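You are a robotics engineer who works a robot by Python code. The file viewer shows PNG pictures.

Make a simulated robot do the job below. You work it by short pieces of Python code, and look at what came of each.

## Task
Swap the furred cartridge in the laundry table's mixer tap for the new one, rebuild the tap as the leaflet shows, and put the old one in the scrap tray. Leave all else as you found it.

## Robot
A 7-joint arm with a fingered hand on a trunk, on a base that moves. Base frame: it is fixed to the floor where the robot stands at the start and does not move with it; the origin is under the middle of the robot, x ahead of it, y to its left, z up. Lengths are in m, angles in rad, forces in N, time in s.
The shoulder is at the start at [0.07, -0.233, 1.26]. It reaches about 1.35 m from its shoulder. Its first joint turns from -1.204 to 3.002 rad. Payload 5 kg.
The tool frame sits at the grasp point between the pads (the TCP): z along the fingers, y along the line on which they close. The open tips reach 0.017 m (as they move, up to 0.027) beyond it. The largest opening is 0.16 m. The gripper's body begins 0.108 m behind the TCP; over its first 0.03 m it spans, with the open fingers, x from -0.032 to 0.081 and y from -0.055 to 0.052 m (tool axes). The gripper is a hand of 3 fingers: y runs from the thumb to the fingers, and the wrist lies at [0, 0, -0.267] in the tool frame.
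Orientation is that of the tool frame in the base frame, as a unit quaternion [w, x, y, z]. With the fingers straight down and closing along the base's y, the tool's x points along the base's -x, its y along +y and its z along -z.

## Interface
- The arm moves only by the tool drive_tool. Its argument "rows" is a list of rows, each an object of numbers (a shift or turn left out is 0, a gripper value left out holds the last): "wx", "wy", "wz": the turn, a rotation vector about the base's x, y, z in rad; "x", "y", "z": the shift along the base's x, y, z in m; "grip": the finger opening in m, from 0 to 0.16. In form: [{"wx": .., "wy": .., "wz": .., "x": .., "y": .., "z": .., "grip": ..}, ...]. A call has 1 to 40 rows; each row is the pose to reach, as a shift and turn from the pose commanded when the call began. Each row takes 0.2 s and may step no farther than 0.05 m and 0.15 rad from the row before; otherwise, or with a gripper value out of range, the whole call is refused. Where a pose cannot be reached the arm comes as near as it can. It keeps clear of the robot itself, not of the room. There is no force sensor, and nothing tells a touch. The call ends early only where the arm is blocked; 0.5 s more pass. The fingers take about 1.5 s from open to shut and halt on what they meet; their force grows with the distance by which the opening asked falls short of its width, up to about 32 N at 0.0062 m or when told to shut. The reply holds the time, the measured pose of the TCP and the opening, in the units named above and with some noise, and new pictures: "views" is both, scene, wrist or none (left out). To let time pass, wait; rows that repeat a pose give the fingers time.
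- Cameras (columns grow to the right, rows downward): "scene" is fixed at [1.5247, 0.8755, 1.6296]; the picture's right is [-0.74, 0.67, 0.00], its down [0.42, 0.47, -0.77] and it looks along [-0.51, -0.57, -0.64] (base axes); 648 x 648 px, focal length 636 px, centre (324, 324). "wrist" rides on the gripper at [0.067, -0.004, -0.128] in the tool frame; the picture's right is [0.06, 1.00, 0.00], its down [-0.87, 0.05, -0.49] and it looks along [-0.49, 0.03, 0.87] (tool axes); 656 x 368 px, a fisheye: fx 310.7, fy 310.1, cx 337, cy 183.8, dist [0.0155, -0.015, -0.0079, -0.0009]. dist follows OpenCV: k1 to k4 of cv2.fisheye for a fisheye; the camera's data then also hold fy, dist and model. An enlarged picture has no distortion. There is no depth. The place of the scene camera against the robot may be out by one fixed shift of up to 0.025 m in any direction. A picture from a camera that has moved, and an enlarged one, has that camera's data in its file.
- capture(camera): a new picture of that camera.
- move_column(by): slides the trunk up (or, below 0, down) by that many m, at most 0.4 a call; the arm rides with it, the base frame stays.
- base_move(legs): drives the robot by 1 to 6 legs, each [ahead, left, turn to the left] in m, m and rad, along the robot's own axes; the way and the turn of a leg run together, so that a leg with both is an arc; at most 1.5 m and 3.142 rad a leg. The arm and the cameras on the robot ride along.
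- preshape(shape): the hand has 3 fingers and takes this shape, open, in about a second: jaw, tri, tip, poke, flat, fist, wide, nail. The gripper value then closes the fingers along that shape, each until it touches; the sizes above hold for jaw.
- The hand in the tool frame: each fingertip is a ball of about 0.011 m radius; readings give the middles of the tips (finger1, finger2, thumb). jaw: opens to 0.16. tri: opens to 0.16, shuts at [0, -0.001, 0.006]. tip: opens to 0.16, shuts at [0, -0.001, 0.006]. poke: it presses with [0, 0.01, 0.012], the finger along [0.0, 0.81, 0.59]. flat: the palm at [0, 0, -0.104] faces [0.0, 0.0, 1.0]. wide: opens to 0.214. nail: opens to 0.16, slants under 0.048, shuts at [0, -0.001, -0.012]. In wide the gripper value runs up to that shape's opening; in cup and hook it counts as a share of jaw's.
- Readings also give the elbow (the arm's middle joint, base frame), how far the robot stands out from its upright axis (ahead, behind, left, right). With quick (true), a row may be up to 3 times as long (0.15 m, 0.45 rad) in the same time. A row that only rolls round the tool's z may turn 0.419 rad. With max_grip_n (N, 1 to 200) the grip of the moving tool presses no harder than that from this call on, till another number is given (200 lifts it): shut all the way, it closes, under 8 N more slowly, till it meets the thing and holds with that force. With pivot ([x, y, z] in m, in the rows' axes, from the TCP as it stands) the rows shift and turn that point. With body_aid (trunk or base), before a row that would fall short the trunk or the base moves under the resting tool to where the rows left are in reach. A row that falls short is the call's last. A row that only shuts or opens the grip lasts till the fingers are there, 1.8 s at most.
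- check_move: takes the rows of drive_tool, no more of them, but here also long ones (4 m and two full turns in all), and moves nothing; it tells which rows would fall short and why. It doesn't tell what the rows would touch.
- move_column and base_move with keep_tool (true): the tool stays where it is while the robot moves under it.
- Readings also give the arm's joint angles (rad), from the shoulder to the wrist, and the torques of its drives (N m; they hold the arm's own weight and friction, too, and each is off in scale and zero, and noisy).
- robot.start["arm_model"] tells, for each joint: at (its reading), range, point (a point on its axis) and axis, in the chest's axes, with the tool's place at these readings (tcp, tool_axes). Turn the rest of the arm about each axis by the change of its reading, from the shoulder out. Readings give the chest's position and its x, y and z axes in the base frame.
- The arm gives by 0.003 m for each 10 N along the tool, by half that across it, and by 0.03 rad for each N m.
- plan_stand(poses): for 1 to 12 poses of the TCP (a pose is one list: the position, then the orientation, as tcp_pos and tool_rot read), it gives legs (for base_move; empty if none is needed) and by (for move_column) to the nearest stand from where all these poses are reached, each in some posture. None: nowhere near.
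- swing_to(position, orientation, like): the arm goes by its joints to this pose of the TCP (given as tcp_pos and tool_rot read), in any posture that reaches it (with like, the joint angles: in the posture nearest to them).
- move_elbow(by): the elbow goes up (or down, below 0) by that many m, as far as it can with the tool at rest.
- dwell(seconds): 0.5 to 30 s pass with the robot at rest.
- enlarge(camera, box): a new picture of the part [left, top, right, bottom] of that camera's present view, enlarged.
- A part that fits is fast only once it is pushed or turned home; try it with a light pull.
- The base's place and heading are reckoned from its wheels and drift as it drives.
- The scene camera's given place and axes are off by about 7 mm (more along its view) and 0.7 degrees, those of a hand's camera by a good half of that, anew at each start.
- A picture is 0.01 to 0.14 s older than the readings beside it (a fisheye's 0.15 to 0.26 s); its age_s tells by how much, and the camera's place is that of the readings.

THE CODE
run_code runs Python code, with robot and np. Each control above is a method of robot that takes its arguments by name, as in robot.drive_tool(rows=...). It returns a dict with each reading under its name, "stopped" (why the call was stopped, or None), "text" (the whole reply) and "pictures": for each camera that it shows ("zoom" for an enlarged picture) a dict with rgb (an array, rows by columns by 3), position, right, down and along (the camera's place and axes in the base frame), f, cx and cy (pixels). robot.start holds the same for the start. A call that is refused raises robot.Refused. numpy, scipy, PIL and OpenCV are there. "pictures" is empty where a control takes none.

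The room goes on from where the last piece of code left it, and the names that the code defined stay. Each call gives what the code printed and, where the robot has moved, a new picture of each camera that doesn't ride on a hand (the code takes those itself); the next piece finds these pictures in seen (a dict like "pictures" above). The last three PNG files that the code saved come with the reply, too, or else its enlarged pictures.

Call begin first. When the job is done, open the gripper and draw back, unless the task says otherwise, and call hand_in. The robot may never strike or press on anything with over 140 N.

Request:
begin()

```text
The code runs in /workdir/runs/start0.
time_s: 0.0
tcp_pos: [0.5579, -0.7825, 1.0393]
tool_rot: [-0.001, 0.0, 1.0, 0.001]
finger_gap: 0.1599
shape: jaw
fingertips: [[0.0154, 0.0903, 0.007], [-0.0147, 0.0903, 0.0069], [-0.0008, -0.0923, 0.0046]]
joint angles: [-0.106, 2.004, -0.084, 1.714, -1.309, 0.391, 0.202]
joint torques: [27.63, 45.24, 12.67, -10.24, -0.08, 0.1, -0.41]
elbow: [0.1314, -0.7443, 1.4867]
trunk travel left (down, up): [-0.65, 0.29]
robot x, y, heading: [0.0003, -0.0012, 0.0]
stands out: [0.609, 0.28, 0.28, 0.888]
chest position: [0.0033, -0.0086, 1.2596]
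chest axes: [[1.0, 0.0, -0.0024], [0.0, 1.0, 0.0065], [0.0024, -0.0065, 1.0]]
at 0 s; pictures: scene
```

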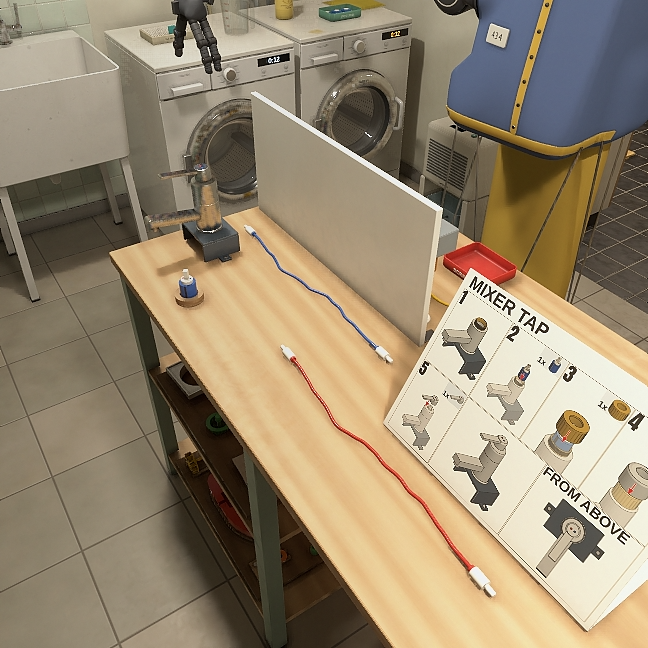

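```python
import json
print({k:(v if k not in('pictures','text') else None) for k,v in robot.start.items()})
from PIL import Image
def save(p,name):
    Image.fromarray(p['rgb']).save(name)
r=robot.enlarge(camera='scene',box=[380,260,648,648]); save(r['pictures']['zoom'],'a.png')
r=robot.enlarge(camera='scene',box=[130,140,290,320]); save(r['pictures']['zoom'],'b.png')
r=robot.capture(camera='wrist'); save(r['pictures']['wrist'],'c.png'); print({k:v for k,v in r['pictures']['wrist'].items() if k!='rgb'})
print(r['text'])
```

```text
{'stopped': None, 'text': None, 'time_s': 0.0, 'tcp_pos': [0.5579, -0.7825, 1.0393], 'tool_rot': [-0.001, 0.0, 1.0, 0.001], 'finger_gap': 0.1599, 'shape': 'jaw', 'fingertips': [[0.0154, 0.0903, 0.007], [-0.0147, 0.0903, 0.0069], [-0.0008, -0.0923, 0.0046]], 'joint angles': [-0.106, 2.004, -0.084, 1.714, -1.309, 0.391, 0.202], 'joint torques': [27.63, 45.24, 12.67, -10.24, -0.08, 0.1, -0.41], 'elbow': [0.1314, -0.7443, 1.4867], 'trunk travel left (down, up)': [-0.65, 0.29], 'robot x, y, heading': [0.0003, -0.0012, 0.0], 'stands out': [0.609, 0.28, 0.28, 0.888], 'chest position': [0.0033, -0.0086, 1.2596], 'chest axes': [[1.0, 0.0, -0.0024], [0.0, 1.0, 0.0065], [0.0024, -0.0065, 1.0]], 'pictures': None, 'arm_model': {'at': [-0.10664, 2.00346, -0.0836, 1.71426, -1.30812, 0.39113, 0.20176], 'range': [[-1.15192, 2.96706], [-0.40143, 2.56563], [-2.56563, 2.56563], [0.03491, 2.51327], [-1.46608, 1.46608], [-2.00713, 2.00713], [-3.00197, 3.00197]], 'point': [[0.0669, -0.1371, 0.0016], [0.0669, -0.2251, 0.0022], [0.0743, -0.3775, 0.0734], [0.1285, -0.7347, 0.2329], [0.5455, -0.729, 0.147], [0.5531, -0.7652, 0.0604], [0.5533, -0.7659, 0.0054]], 'axis': [[0.0, -1.0, 0.0065], [-0.9946, 0.0007, 0.1039], [0.0436, -0.9051, 0.4229], [0.1772, 0.4236, 0.8884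], [0.1838, -0.901, 0.393], [0.9797, 0.2004, 0.0013], [0.0038, -0.0122, -0.9999]], 'slides': [False, False, False, False, False, False, False], 'tcp': [0.5541, -0.7685, -0.2063], 'tool_axes': [[-1.0, 0.0, -0.0038], [0.0001, 0.9999, -0.0122], [0.0038, -0.0122, -0.9999]]}}
{'position': array([ 0.4925, -0.7869,  1.1685]), 'right': array([-0.0627,  0.9981,  0.002 ]), 'down': array([0.8699, 0.0537, 0.4903]), 'along': array([ 0.4892,  0.0324, -0.8716]), 'f': 310.7, 'cx': 337.0, 'cy': 183.8, 'fy': 310.1, 'dist': array([ 0.0155, -0.015 , -0.0079, -0.0009]), 'model': 'fisheye', 'age_s': 0.179}
taken
at 0 s; pictures: a.png, b.png, c.png
```

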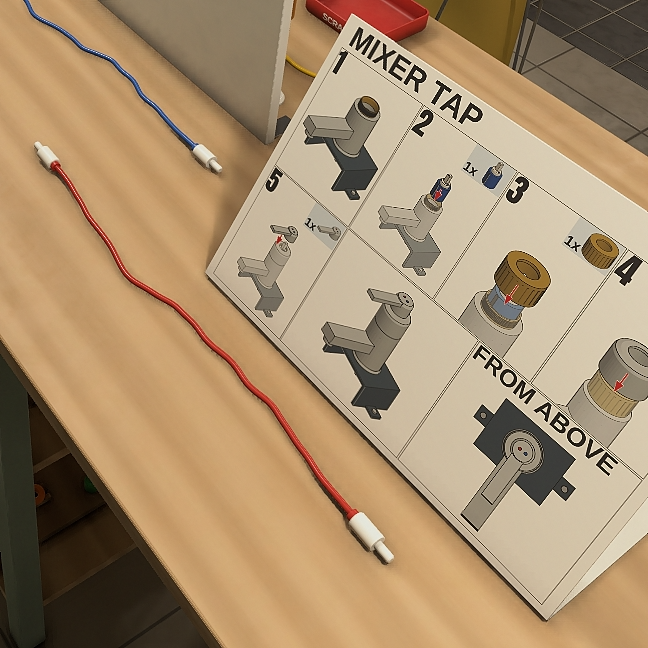

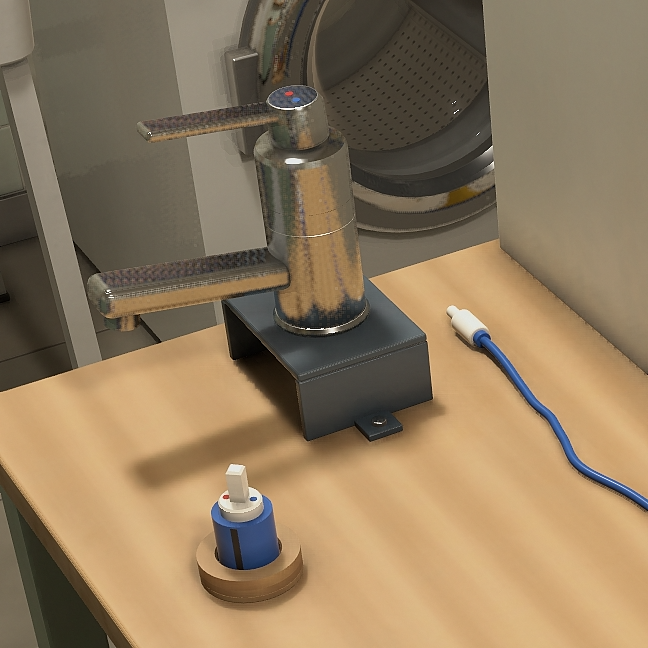

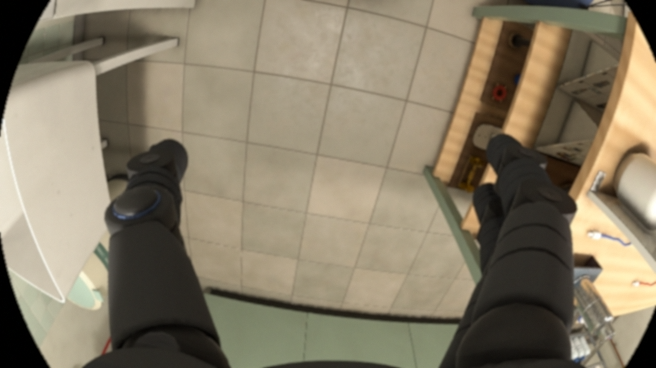

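```python
def zoom(box,name,cam='scene'):
    r=robot.enlarge(camera=cam,box=box); p=r['pictures']['zoom']; save(p,name); return p
zoom([425,300,575,450],'a.png')
zoom([520,380,648,530],'b.png')
zoom([390,370,530,520],'c.png')
print({k:v for k,v in robot.start['pictures']['scene'].items() if k!='rgb'})
```

```text
{'position': array([1.5247, 0.8755, 1.6296]), 'right': array([-0.7446,  0.6676,  0.    ]), 'down': array([ 0.425 ,  0.4741, -0.7711]), 'along': array([-0.5147, -0.5741, -0.6367]), 'f': 636.2, 'cx': 324.0, 'cy': 324.0, 'age_s': 0.05}
at 0 s; pictures: a.png, b.png, c.png
```

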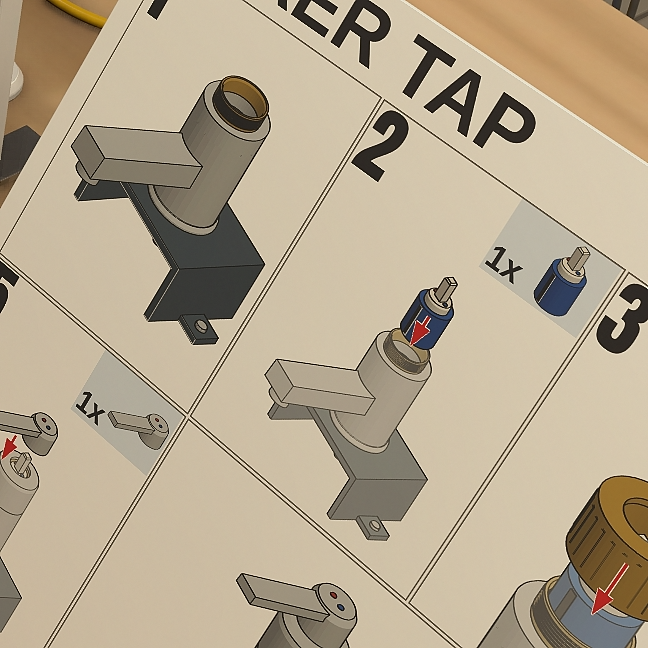

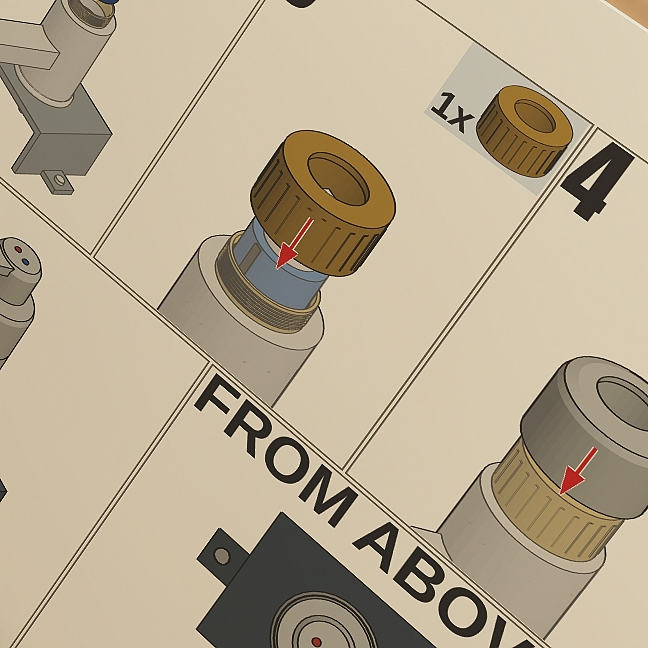

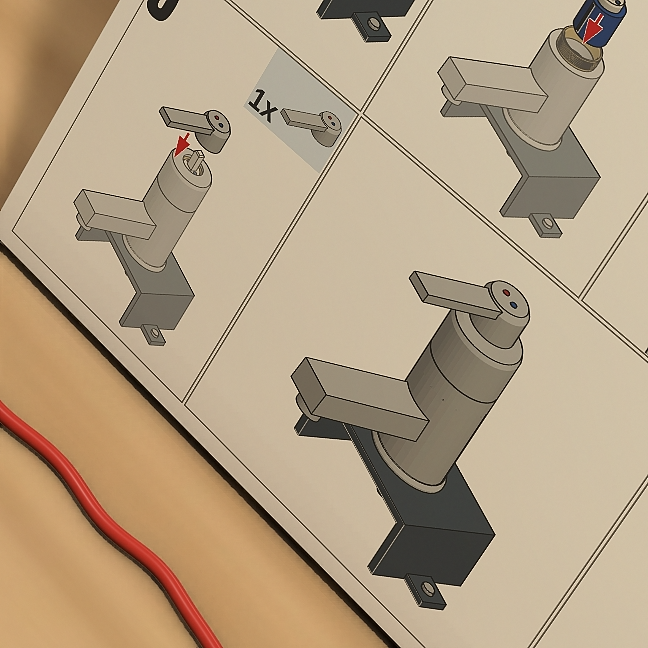

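```python
zoom([490,345,575,430],'a.png')
zoom([520,480,625,585],'b.png')
zoom([140,145,248,253],'c.png')
```

```text
at 0 s; pictures: a.png, b.png, c.png
```

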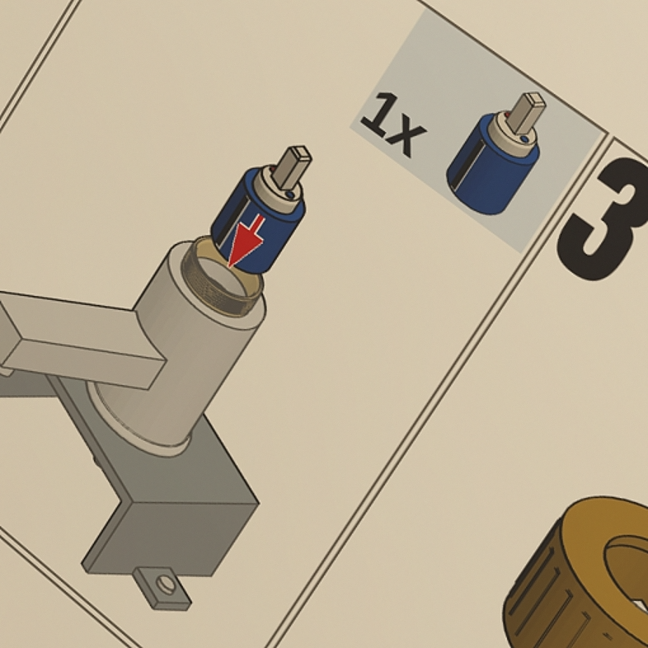

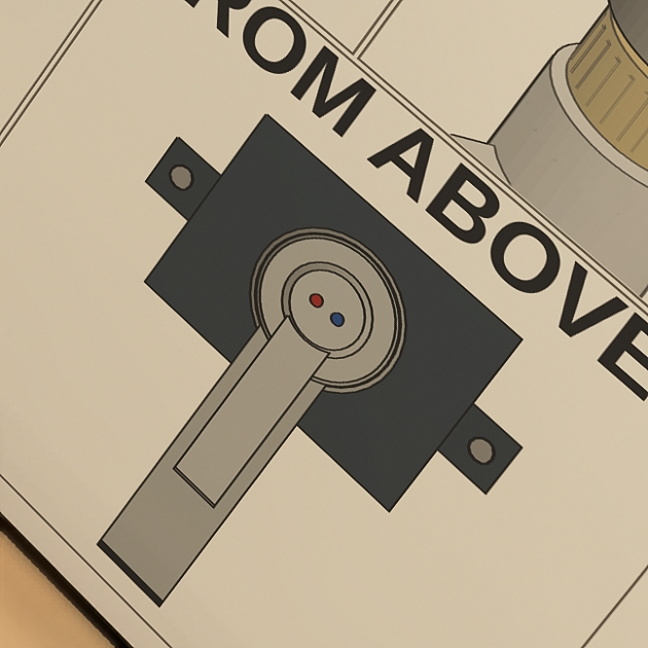

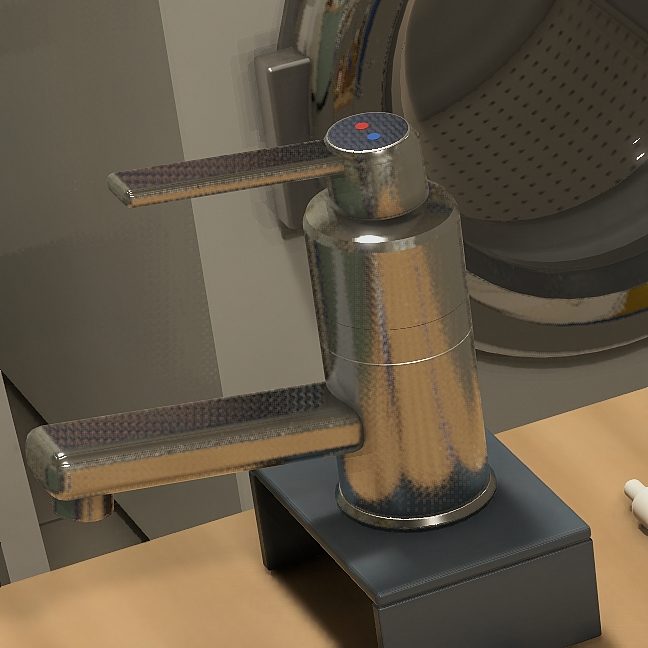

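```python
import cv2
from scipy.spatial.transform import Rotation as Rot
def ray(p,u,v):
    if p.get('model')=='fisheye':
        K=np.array([[p['f'],0,p['cx']],[0,p['fy'],p['cy']],[0,0,1]])
        n=cv2.fisheye.undistortPoints(np.array([[[u,v]]],float),K,np.array(p['dist'],float))[0,0]
        a,b=n
    else:
        a=(u-p['cx'])/p['f']; b=(v-p['cy'])/p.get('fy',p['f'])
    d=a*np.array(p['right'])+b*np.array(p['down'])+np.array(p['along'])
    return np.array(p['position'],float), d/np.linalg.norm(d)
def onz(p,u,v,z):
    o,d=ray(p,u,v); return o+d*(z-o[2])/d[2]
def proj(p,X):
    X=np.atleast_2d(X)-np.array(p['position'])
    c=np.stack([X@np.array(p['right']),X@np.array(p['down']),X@np.array(p['along'])],1)
    if p.get('model')=='fisheye':
        r=np.hypot(c[:,0],c[:,1]); th=np.arctan2(r,c[:,2]); k=p['dist']
        td=th*(1+k[0]*th**2+k[1]*th**4+k[2]*th**6+k[3]*th**8)
        s=td/np.maximum(r,1e-12)
        return np.stack([p['f']*c[:,0]*s+p['cx'],p['fy']*c[:,1]*s+p['cy']],1)
    return np.stack([p['f']*c[:,0]/c[:,2]+p['cx'],p.get('fy',p['f'])*c[:,1]/c[:,2]+p['cy']],1)
def tri(obs):
    A=np.zeros((3,3));b=np.zeros(3)
    for p,u,v in obs:
        o,d=ray(p,u,v); M=np.eye(3)-np.outer(d,d); A+=M;b+=M@o
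    X=np.linalg.solve(A,b)
    res=[np.linalg.norm((np.eye(3)-np.outer(ray(p,u,v)[1],ray(p,u,v)[1]))@(X-ray(p,u,v)[0])) for p,u,v in obs]
    return X,np.round(res,4)
np.set_printoptions(precision=4,suppress=True)
S0=robot.start['pictures']['scene']
pts={'tapfoot':(224,260),'cart':(189,300),'corner':(110,254),'boardL':(259,206),'boardR':(424,345),'tray':(480,268),'leafL':(385,421),'leafR':(587,630),'blue1':(250,231),'blue2':(385,355),'red1':(289,354),'red2':(484,582),'tableedge':(385,640), 'faredge':(648,353)}
for z in (0.7,0.75,0.8):
    print(z)
    for k,(u,v) in pts.items(): print('  ',k,onz(S0,u,v,z))
W0=robot.capture(camera='wrist')['pictures']['wrist']
print(tri([(S0,250,231),(W0,597,235)]))
print(tri([(S0,289,354),(W0,637,283)]))
print(proj(S0,[0.5579,-0.7825,1.0393]))
zoom([400,190,540,330],'a.png')
zoom([130,0,260,130],'b.png')
zoom([160,255,220,315],'c.png')
```

```text
0.7
   tapfoot [ 0.7925 -0.3327  0.7   ]
   cart [ 0.9544 -0.2469  0.7   ]
   corner [ 1.0008 -0.5577  0.7   ]
   boardL [ 0.5503 -0.4995  0.7   ]
   boardR [0.6575 0.2388 0.7   ]
   tray [0.324  0.1366 0.7   ]
   leafL [0.8822 0.3359 0.7   ]
   leafR [0.9544 0.8108 0.7   ]
   blue1 [ 0.655  -0.4037  0.7   ]
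   blue2 [0.7452 0.2041 0.7   ]
   red1 [0.8981 0.0627 0.7   ]
   red2 [1.0061 0.666  0.7   ]
   tableedge [1.1828 0.6252 0.7   ]
   faredge [0.3147 0.5815 0.7   ]
0.75
   tapfoot [ 0.8319 -0.2678  0.75  ]
   cart [ 0.9851 -0.1866  0.75  ]
   corner [ 1.029  -0.4806  0.75  ]
   boardL [ 0.6027 -0.4256  0.75  ]
   boardR [0.7041 0.2731 0.75  ]
   tray [0.3886 0.1763 0.75  ]
   leafL [0.9168 0.3649 0.75  ]
   leafR [0.9851 0.8143 0.75  ]
   blue1 [ 0.7018 -0.3349  0.75  ]
   blue2 [0.7871 0.2402 0.75  ]
   red1 [0.9318 0.1064 0.75  ]
   red2 [1.034  0.6773 0.75  ]
   tableedge [1.2012 0.6386 0.75  ]
   faredge [0.3797 0.5973 0.75  ]
0.8
   tapfoot [ 0.8712 -0.2028  0.8   ]
   cart [ 1.0158 -0.1262  0.8   ]
   corner [ 1.0572 -0.4035  0.8   ]
   boardL [ 0.6552 -0.3516  0.8   ]
   boardR [0.7508 0.3073 0.8   ]
   tray [0.4532 0.2161 0.8   ]
   leafL [0.9513 0.394  0.8   ]
   leafR [1.0158 0.8178 0.8   ]
   blue1 [ 0.7486 -0.2661  0.8   ]
   blue2 [0.8291 0.2763 0.8   ]
   red1 [0.9655 0.1502 0.8   ]
   red2 [1.0619 0.6886 0.8   ]
   tableedge [1.2196 0.6521 0.8   ]
   faredge [0.4448 0.6131 0.8   ]
(array([ 0.7703, -0.2447,  0.8172]), array([0.006, 0.006]))
(array([0.9786, 0.161 , 0.814 ]), array([0.0038, 0.0038]))
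[[189.1134  65.4623]]
at 0 s; pictures: a.png, b.png, c.png
```

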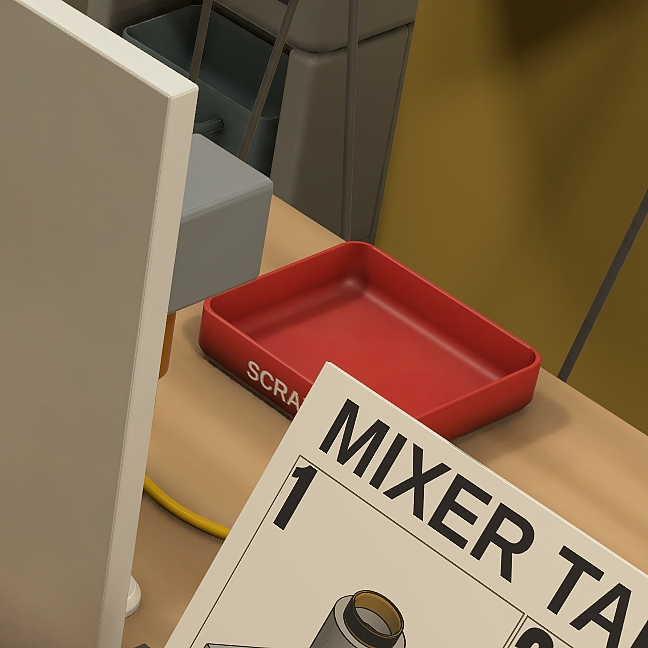

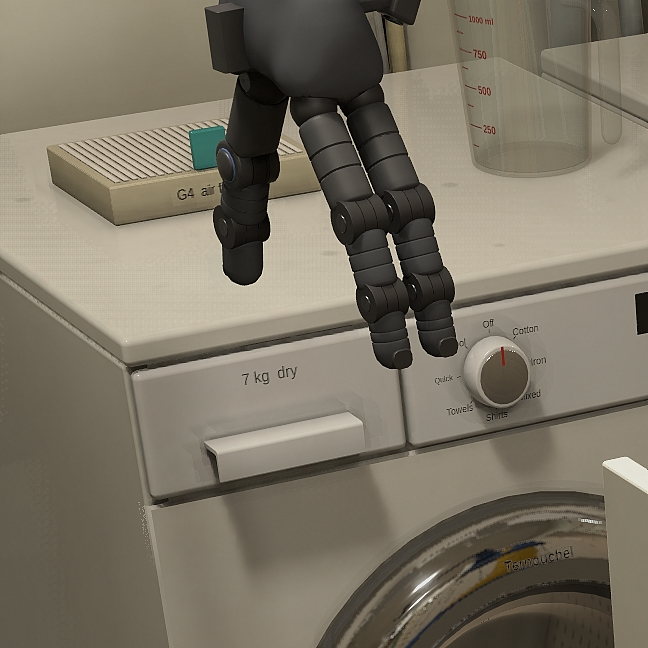

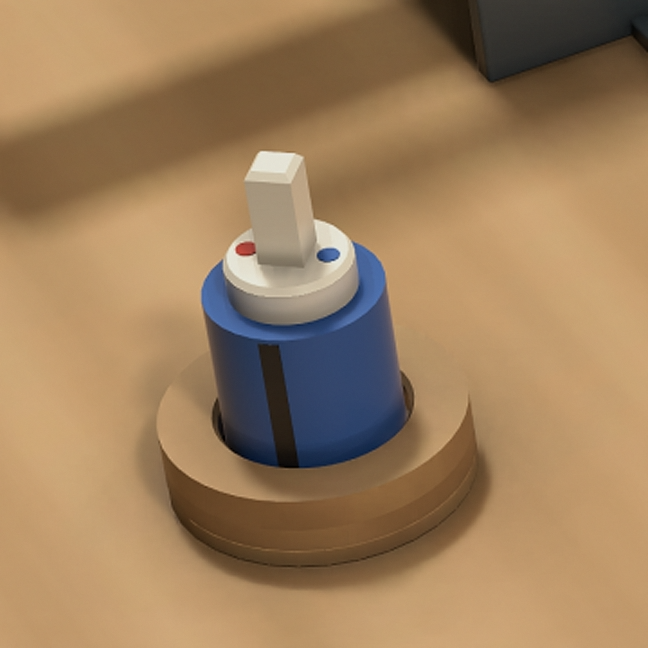

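```python
for k,(u,v) in {'sinkleg1':(35,300),'sinkleg2':(143,238),'sinkleg3':(119,222),'tableleg':(275,645),'wash2':(398,180)}.items(): print(k,onz(S0,u,v,0))
for k,(u,v) in {'w1':(155,72),'w1b':(294,44),'w2':(411,19),'sinkc':(119,66)}.items(): print(k,onz(S0,u,v,0.85))
for z in (1.05,1.1,1.15): print(z,onz(S0,253,92,z),onz(S0,440,208,z))
for k,(u,v) in {'legA':(178,41),'legB':(102,41),'tleg1':(476,12),'tleg2':(427,171),'wall1':(207,290),'wall2':(470,320)}.items(): print(k,onz(W0,u,v,0))
print(robot.plan_stand(poses=[[0.86,-0.25,1.0,0,0,1,0],[1.02,-0.115,0.85,0,0,1,0]]))
```

```text
sinkleg1 [ 1.0084 -1.5255  0.    ]
sinkleg2 [ 0.422 -1.659  0.   ]
sinkleg3 [ 0.4356 -1.8726  0.    ]
tableleg [1.1388 0.2618 0.    ]
wash2 [-0.9347 -1.2534  0.    ]
w1 [ 0.3827 -1.3349  0.85  ]
w1b [-0.2232 -1.2594  0.85  ]
w2 [-0.8701 -1.1977  0.85  ]
sinkc [ 0.4488 -1.4862  0.85  ]
1.05 [ 0.5684 -0.4638  1.05  ] [0.6742 0.246  1.05  ]
1.1 [ 0.6509 -0.3483  1.1   ] [0.7476 0.3003 1.1   ]
1.15 [ 0.7334 -0.2327  1.15  ] [0.821  0.3546 1.15  ]
legA [ 0.5444 -1.406  -0.    ]
legB [ 0.4927 -1.8183  0.    ]
tleg1 [ 0.3693 -0.2648  0.    ]
tleg2 [ 1.0606 -0.3579  0.    ]
wall1 [ 1.935  -1.4832  0.    ]
wall2 [2.1673 0.2377 0.    ]
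{'stopped': None, 'text': 'legs: [[0.075, 0.0, 0.0], [0.0, 0.0, 0.262]]\nby: 0.0', 'legs': [[0.075, 0.0, 0.0], [0.0, 0.0, 0.262]], 'by': 0.0, 'pictures': {}}
at 0 s; pictures: scene
```

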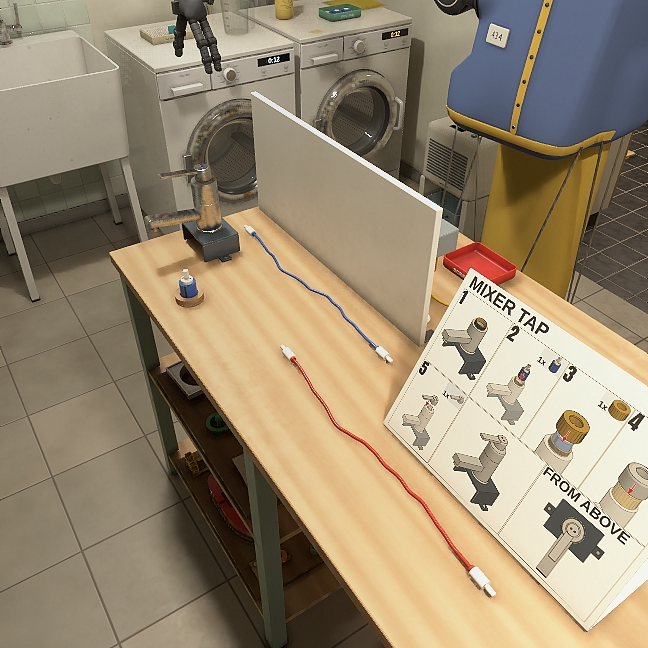

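```python
def q2R(q): return Rot.from_quat([q[1],q[2],q[3],q[0]])
def R2q(R):
    x,y,z,w=R.as_quat(); return [float(w),float(x),float(y),float(z)]
RD=q2R([0,0,1,0])
def Ry(deg): return Rot.from_euler('z',deg,degrees=True)*RD
class St: pass
st=St(); st.last=robot.start; st.p=np.array(robot.start['tcp_pos']); st.R=q2R(robot.start['tool_rot'])
def upd(r,sync=False):
    st.last=r
    if sync: st.p=np.array(r['tcp_pos']); st.R=q2R(r['tool_rot'])
    return r
def show(r=None):
    r=r or st.last
    R=q2R(r['tool_rot']); e=(R*RD.inv()).as_euler('xyz',degrees=True)
    print('t',r['time_s'],'tcp',r['tcp_pos'],'rpy',np.round(e,2),'gap',r['finger_gap'],'stop',r['stopped'])
    print('   cmd',st.p,'q',r.get('joint angles'),'tau',r.get('joint torques'),'elbow',r.get('elbow'))
def mkrows(p,R,step,rstep,grip=None,p0=None,R0=None):
    p0=st.p if p0 is None else p0; R0=st.R if R0 is None else R0
    dp=np.array(p)-p0; w=(R*R0.inv()).as_rotvec()
    n=max(1,int(np.ceil(np.linalg.norm(dp)/step-1e-6)),int(np.ceil(np.linalg.norm(w)/rstep-1e-6)))
    rows=[]
    for i in range(1,n+1):
        s=i/n; d=dict(x=float(dp[0]*s),y=float(dp[1]*s),z=float(dp[2]*s),wx=float(w[0]*s),wy=float(w[1]*s),wz=float(w[2]*s))
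        if grip is not None: d['grip']=grip
        rows.append(d)
    return rows
def go(p=None,R=None,grip=None,step=0.03,rstep=0.1,quiet=False,**kw):
    p=st.p.copy() if p is None else np.array(p,float); R=st.R if R is None else R
    while True:
        rows=mkrows(p,R,step,rstep,grip); part=rows[:40]
        r=robot.drive_tool(rows=part,**kw); upd(r)
        l=part[-1]
        if r['stopped']:
            upd(r,True); print('STOPPED',r['text']); return r
        st.p=st.p+np.array([l['x'],l['y'],l['z']]); st.R=Rot.from_rotvec([l['wx'],l['wy'],l['wz']])*st.R
        if len(rows)<=40: break
    if not quiet: show(r)
    return r
def check(p,R):
    dp=np.array(p)-st.p; w=(R*st.R.inv()).as_rotvec()
    print(robot.check_move(rows=[dict(x=float(dp[0]),y=float(dp[1]),z=float(dp[2]),wx=float(w[0]),wy=float(w[1]),wz=float(w[2]))])['text'])
def wrist(name=None,scale=2):
    p=robot.capture(camera='wrist')['pictures']['wrist']
    if name: Image.fromarray(p['rgb']).resize((656*scale,368*scale),Image.LANCZOS).save(name)
    return p
r=upd(robot.move_column(by=0.25),True); print(r['text'])
check([0.55,-0.3,1.3],RD)
check([0.55,0.0,1.3],RD)
```

```text
time_s: 3.5
tcp_pos: [0.5585, -0.782, 1.2882]
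tool_rot: [-0.001, 0.0, 1.0, 0.002]
finger_gap: 0.1599
shape: jaw
fingertips: [[0.0154, 0.0903, 0.007], [-0.0147, 0.0903, 0.0069], [-0.0008, -0.0923, 0.0046]]
joint angles: [-0.105, 2.005, -0.084, 1.716, -1.311, 0.393, 0.202]
joint torques: [29.4, 45.62, 13.53, -11.2, -0.3, 0.28, -0.18]
elbow: [0.1333, -0.7424, 1.7353]
trunk travel left (down, up): [-0.9, 0.04]
robot x, y, heading: [0.0003, -0.0012, 0.0]
stands out: [0.61, 0.28, 0.28, 0.889]
chest position: [0.003, -0.01, 1.5073]
chest axes: [[1.0, 0.0, -0.0025], [0.0, 1.0, 0.0066], [0.0025, -0.0066, 1.0]]
every row is in reach
fingertips at the last pose, as now bent (base frame): [[0.534, -0.209, 1.296], [0.564, -0.209, 1.296], [0.549, -0.391, 1.299]]
would fall short: row 1 (row 1: joint 1, 2, 5 at its end (1 is at the shoulder); short by 0.087 m and 0.0 rad; another posture of the arm reaches the last pose; with body_aid the robot looks for a place from which the rows are in reach)
fingertips at the last pose, as now bent (base frame): [[0.534, 0.091, 1.296], [0.564, 0.091, 1.296], [0.549, -0.091, 1.299]]
at 4 s; pictures: scene
```

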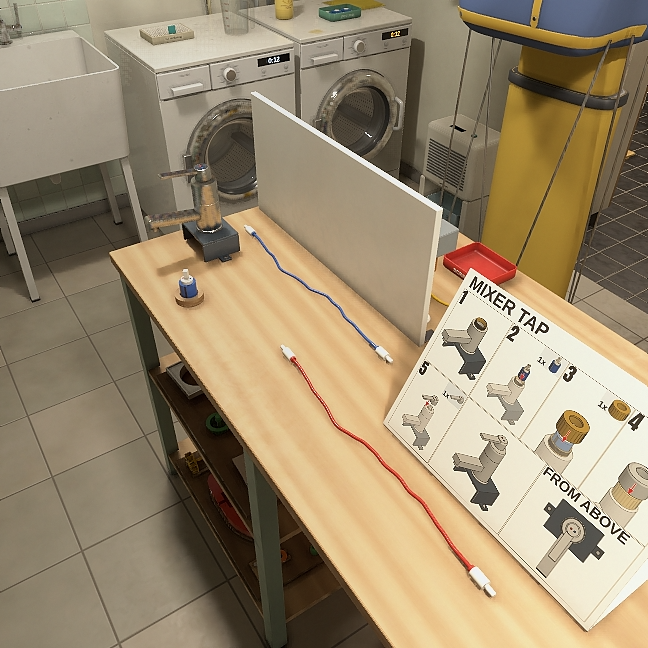

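```python
go([0.55,-0.45,1.25],RD,step=0.04)
W1=wrist('a.png')
go([0.55,-0.2,1.25],RD,step=0.04)
W2=wrist('b.png')
```

```text
t 6.5 tcp [0.55, -0.4488, 1.2545] rpy [-0.11 -0.23  0.  ] gap 0.16 stop None
   cmd [ 0.55 -0.45  1.25] q [-0.408, 2.206, 0.284, 2.267, -1.042, 0.304, 1.004] tau [35.36, 27.68, 11.33, -10.43, -0.03, 0.21, -0.29] elbow [0.2388, -0.6783, 1.8089]
t 8.9 tcp [0.5533, -0.1948, 1.2526] rpy [-0.11 -0.11  0.  ] gap 0.16 stop None
   cmd [ 0.55 -0.2   1.25] q [-0.803, 2.492, 0.855, 2.358, -1.028, 0.278, 1.569] tau [49.19, 9.35, 9.15, -11.28, -0.18, 0.0, -0.29] elbow [0.4231, -0.5511, 1.8129]
at 9 s; pictures: scene, a.png, b.png
```

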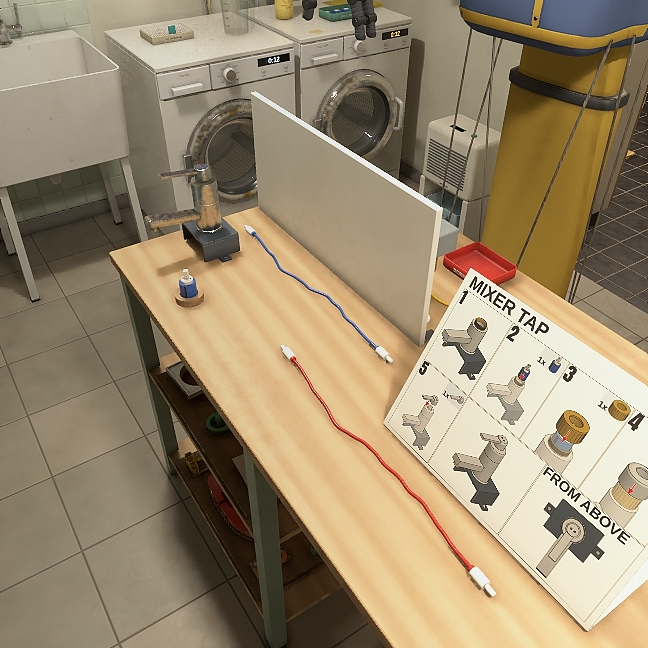

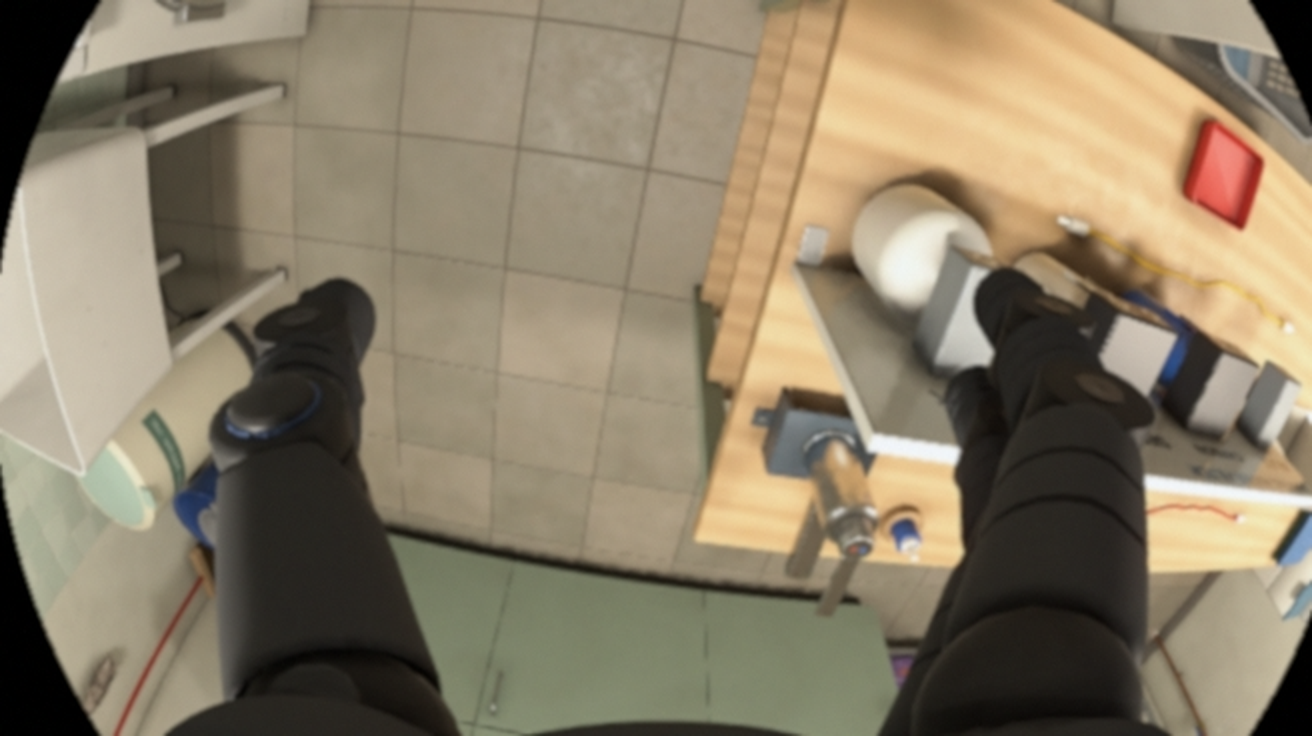

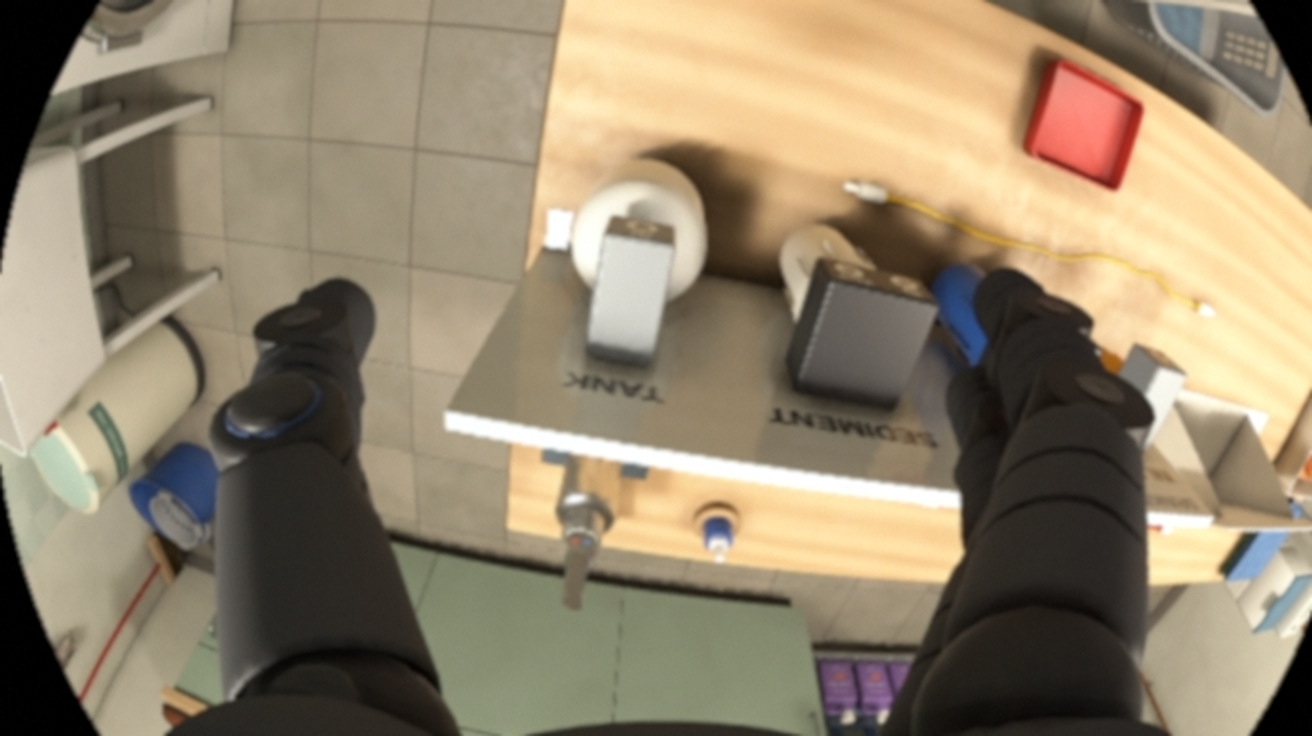

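```python
print('tap top',tri([(S0,201.5,167),(W1,857/2,549/2),(W2,580/2,541/2)]), tri([(W1,857/2,549/2),(W2,580/2,541/2)]))
print('cart top',tri([(S0,185.5,270.3),(W1,915/2,555/2),(W2,720/2,556/2)]), tri([(W1,915/2,555/2),(W2,720/2,556/2)]))
print('corner',tri([(S0,110,254),(W1,696/2,540/2),(W2,507/2,527/2)]),tri([(W1,696/2,540/2),(W2,507/2,527/2)]))
print('boardtop',tri([(S0,252,93),(W1,870/2,451/2),(W2,447/2,428/2)]),tri([(W1,870/2,451/2),(W2,447/2,428/2)]))
print('sink corner',tri([(W1,84/2,470/2),(W2,22/2,450/2)]))
for k,(u,v) in {'sinkleg':(286,91),'sinkleg2':(286,273),'wash':(305,35),'tleg':(765,8),'tleg2':(697,288),'cab':(400,527),'cab2':(860,602)}.items(): print(k,onz(W1,u/2,v/2,0))
for k,(u,v) in {'e1':(846,0),'e2':(790,225),'e3':(696,540),'n1':(1055,0),'n2':(1250,130)}.items(): print(k,onz(W1,u/2,v/2,0.81))
print(onz(W2,1085/2,125/2,0.82))
```

```text
tap top (array([ 0.8686, -0.2604,  1.0109]), array([0.0034, 0.007 , 0.0051])) (array([ 0.8888, -0.2581,  0.9924]), array([0.0007, 0.0007]))
cart top (array([ 1.0174, -0.117 ,  0.8812]), array([0.0013, 0.0042, 0.0043])) (array([ 1.0366, -0.1096,  0.8629]), array([0.0005, 0.0005]))
corner (array([ 1.0638, -0.3864,  0.8098]), array([0.0012, 0.0036, 0.0042])) (array([ 1.0805, -0.3879,  0.7931]), array([0.0017, 0.0017]))
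boardtop (array([ 0.6834, -0.3192,  1.1108]), array([0.0074, 0.01  , 0.0058])) (array([ 0.6987, -0.3211,  1.0934]), array([0.0007, 0.0007]))
sink corner (array([ 1.0378, -1.4205,  0.8664]), array([0.0016, 0.0016]))
sinkleg [ 0.552  -1.4002  0.    ]
sinkleg2 [ 1.0403 -1.4732  0.    ]
wash [ 0.4178 -1.3353  0.    ]
tleg [ 0.3819 -0.2692  0.    ]
tleg2 [ 1.0456 -0.366   0.    ]
cab [ 1.938  -1.2827  0.    ]
cab2 [2.1993 0.3218 0.    ]
e1 [ 0.4236 -0.3043  0.81  ]
e2 [ 0.6445 -0.3322  0.81  ]
e3 [ 1.0658 -0.3896  0.81  ]
n1 [ 0.3712 -0.0863  0.81  ]
n2 [0.421 0.267 0.81 ]
[0.4928 0.2209 0.82  ]
at 9 s; pictures: none, as the robot has not moved
```

```python
print(onz(S0,430,215,0))
go([0.55,-0.35,1.27],RD,step=0.04)
r=upd(robot.base_move(legs=[[0,-0.75,0]]),True); print(r['text'])
```

```text
[-0.7734 -0.8817  0.    ]
t 10.8 tcp [0.5508, -0.3513, 1.2743] rpy [ 0.   -0.23  0.  ] gap 0.16 stop None
   cmd [ 0.55 -0.35  1.27] q [-0.637, 2.206, 0.689, 2.332, -1.182, 0.311, 1.223] tau [39.5, 22.39, 10.66, -10.56, 0.07, 0.33, -0.11] elbow [0.3029, -0.6705, 1.7775]
time_s: 16.6
tcp_pos: [0.5405, -1.1057, 1.2733]
tool_rot: [0.001, 0.01, 1.0, 0.0]
finger_gap: 0.16
shape: jaw
fingertips: [[0.0154, 0.09, 0.0055], [-0.0148, 0.0896, 0.0059], [-0.0008, -0.0923, 0.0046]]
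joint angles: [-0.639, 2.208, 0.689, 2.332, -1.182, 0.311, 1.225]
joint torques: [39.46, 22.81, 9.92, -11.15, 0.03, 0.16, -0.18]
elbow: [0.2878, -1.4207, 1.7772]
trunk travel left (down, up): [-0.901, 0.039]
robot x, y, heading: [-0.0043, -0.7428, -0.018]
stands out: [0.608, 0.28, 0.28, 0.776]
chest position: [-0.0006, -0.7533, 1.5106]
chest axes: [[0.9998, -0.0176, -0.0032], [0.0176, 0.9998, 0.006], [0.003, -0.006, 1.0]]
at 17 s; pictures: scene
```

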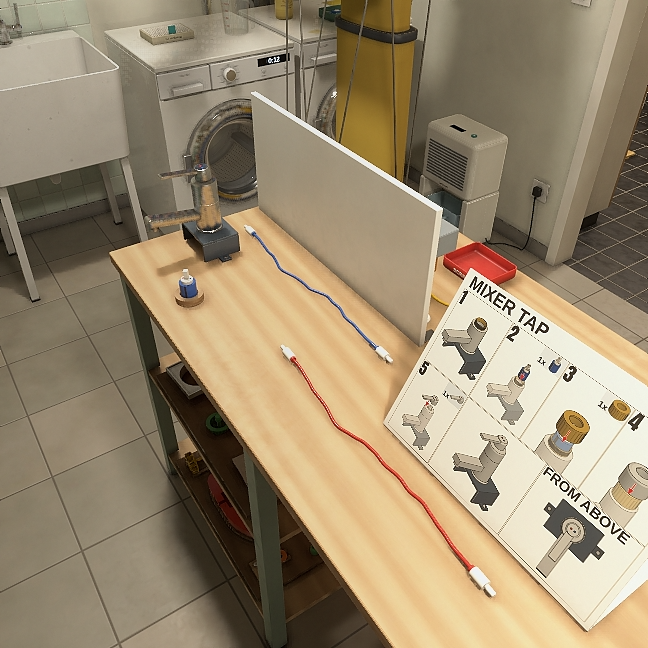

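```python
r=upd(robot.base_move(legs=[[0,0,1.45]]),True); print(r['robot x, y, heading'],r['stopped'])
x,y,h=r['robot x, y, heading']
d=np.array([0.55-x,-0.83-y]); a=d@[np.cos(h),np.sin(h)]; l=d@[-np.sin(h),np.cos(h)]
print(a,l)
if not r['stopped']:
    r=upd(robot.base_move(legs=[[float(a),float(l),0]]),True); print(r['text'])
W3=wrist('a.png')
```

```text
[-0.0039, -0.7448, 1.39] None
0.015787098911153777 -0.5601919470217057
time_s: 25.4
tcp_pos: [0.9981, -0.365, 1.2741]
tool_rot: [0.002, -0.634, 0.773, 0.001]
finger_gap: 0.16
shape: jaw
fingertips: [[0.0154, 0.09, 0.0055], [-0.0148, 0.0896, 0.0059], [-0.0008, -0.0923, 0.0046]]
joint angles: [-0.637, 2.204, 0.688, 2.332, -1.182, 0.309, 1.222]
joint torques: [39.61, 22.12, 11.41, -9.88, 0.08, 0.14, -0.15]
elbow: [1.2659, -0.6703, 1.7735]
trunk travel left (down, up): [-0.901, 0.039]
robot x, y, heading: [0.5462, -0.8357, 1.371]
stands out: [0.607, 0.28, 0.28, 0.776]
chest position: [0.5553, -0.8324, 1.5102]
chest axes: [[0.1956, 0.9807, -0.003], [-0.9807, 0.1956, 0.005], [0.0055, 0.0019, 1.0]]
at 25 s; pictures: scene, a.png
```

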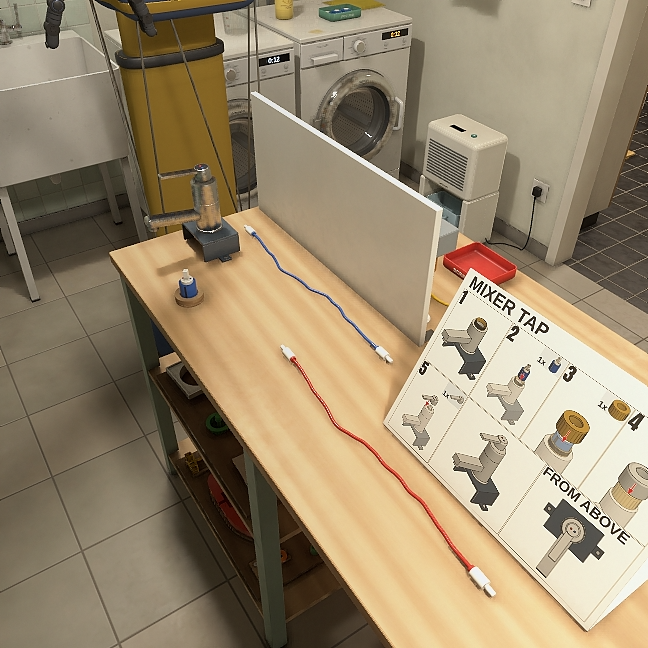

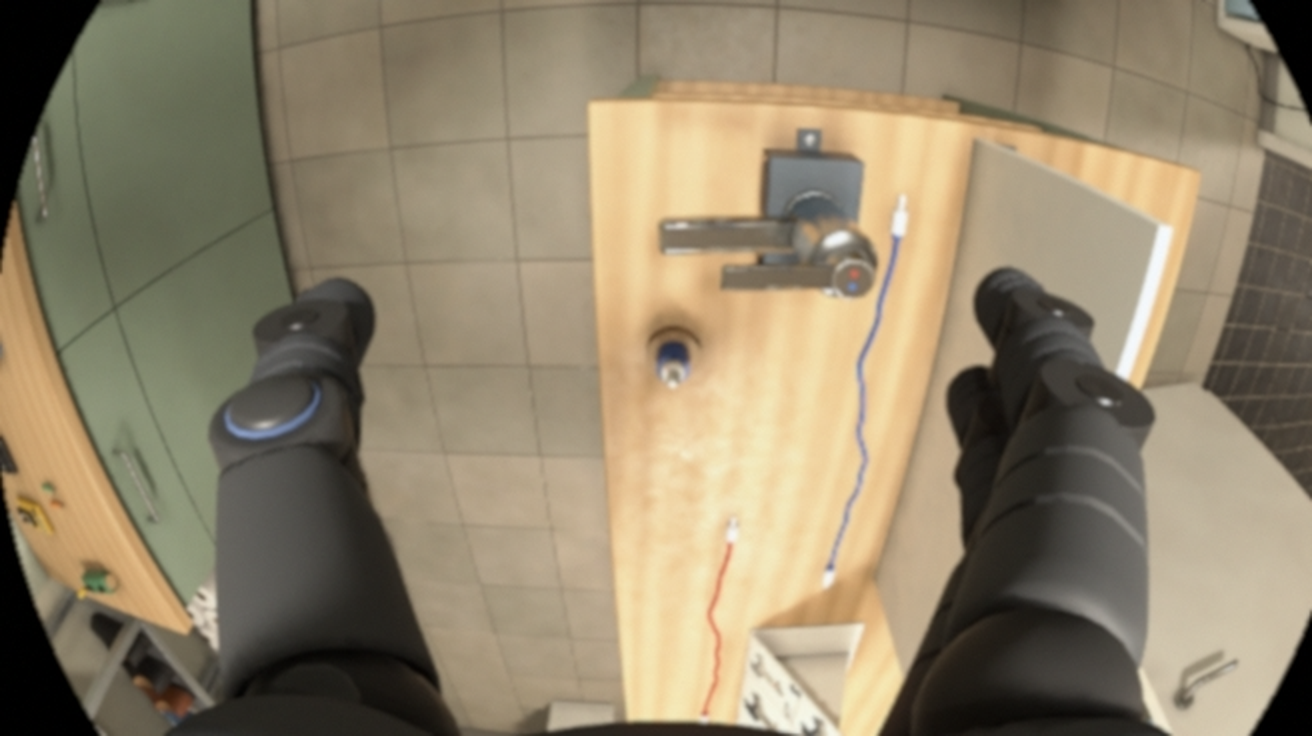

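```python
print(onz(W3,852/2,280/2,1.0),onz(W3,672/2,375/2,0.87))
go([0.90,-0.28,1.14],Ry(82),step=0.03)
W4=wrist('a.png')
u,v=proj(W4,[0.88,-0.26,1.0])[0]; print(u,v)
Z=zoom([int(u-70),int(v-70),int(u+70),int(v+70)],'b.png','wrist'); print({k:v for k,v in Z.items() if k!='rgb'},Z['rgb'].shape)
print({k:v for k,v in W4.items() if k!='rgb'})
```

```text
[ 0.8846 -0.2591  1.    ] [ 1.0325 -0.1238  0.87  ]
t 27.2 tcp [0.8996, -0.2784, 1.1392] rpy [-0.28  0.55 81.72] gap 0.16 stop None
   cmd [ 0.9  -0.28  1.14] q [-0.99, 2.484, 0.744, 2.196, -0.969, 0.127, 1.33] tau [56.88, 8.77, 9.63, -8.58, -0.04, 0.2, -0.33] elbow [1.183, -0.4849, 1.7412]
360.8917319149668 121.51829914088788
{'position': array([ 0.8935, -0.3452,  1.2679]), 'right': array([-0.9968,  0.0798, -0.0045]), 'down': array([0.0677, 0.8728, 0.4834]), 'along': array([ 0.0424,  0.4815, -0.8754]), 'f': 1326.4, 'cx': 217.3, 'cy': 623.9, 'age_s': 0.21} (656, 656, 3)
{'position': array([ 0.8935, -0.3452,  1.2679]), 'right': array([-0.9968,  0.0798, -0.0045]), 'down': array([0.0677, 0.8728, 0.4834]), 'along': array([ 0.0424,  0.4815, -0.8754]), 'f': 310.7, 'cx': 337.0, 'cy': 183.8, 'fy': 310.1, 'dist': array([ 0.0155, -0.015 , -0.0079, -0.0009]), 'model': 'fisheye', 'age_s': 0.21}
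at 27 s; pictures: scene, a.png, b.png
```

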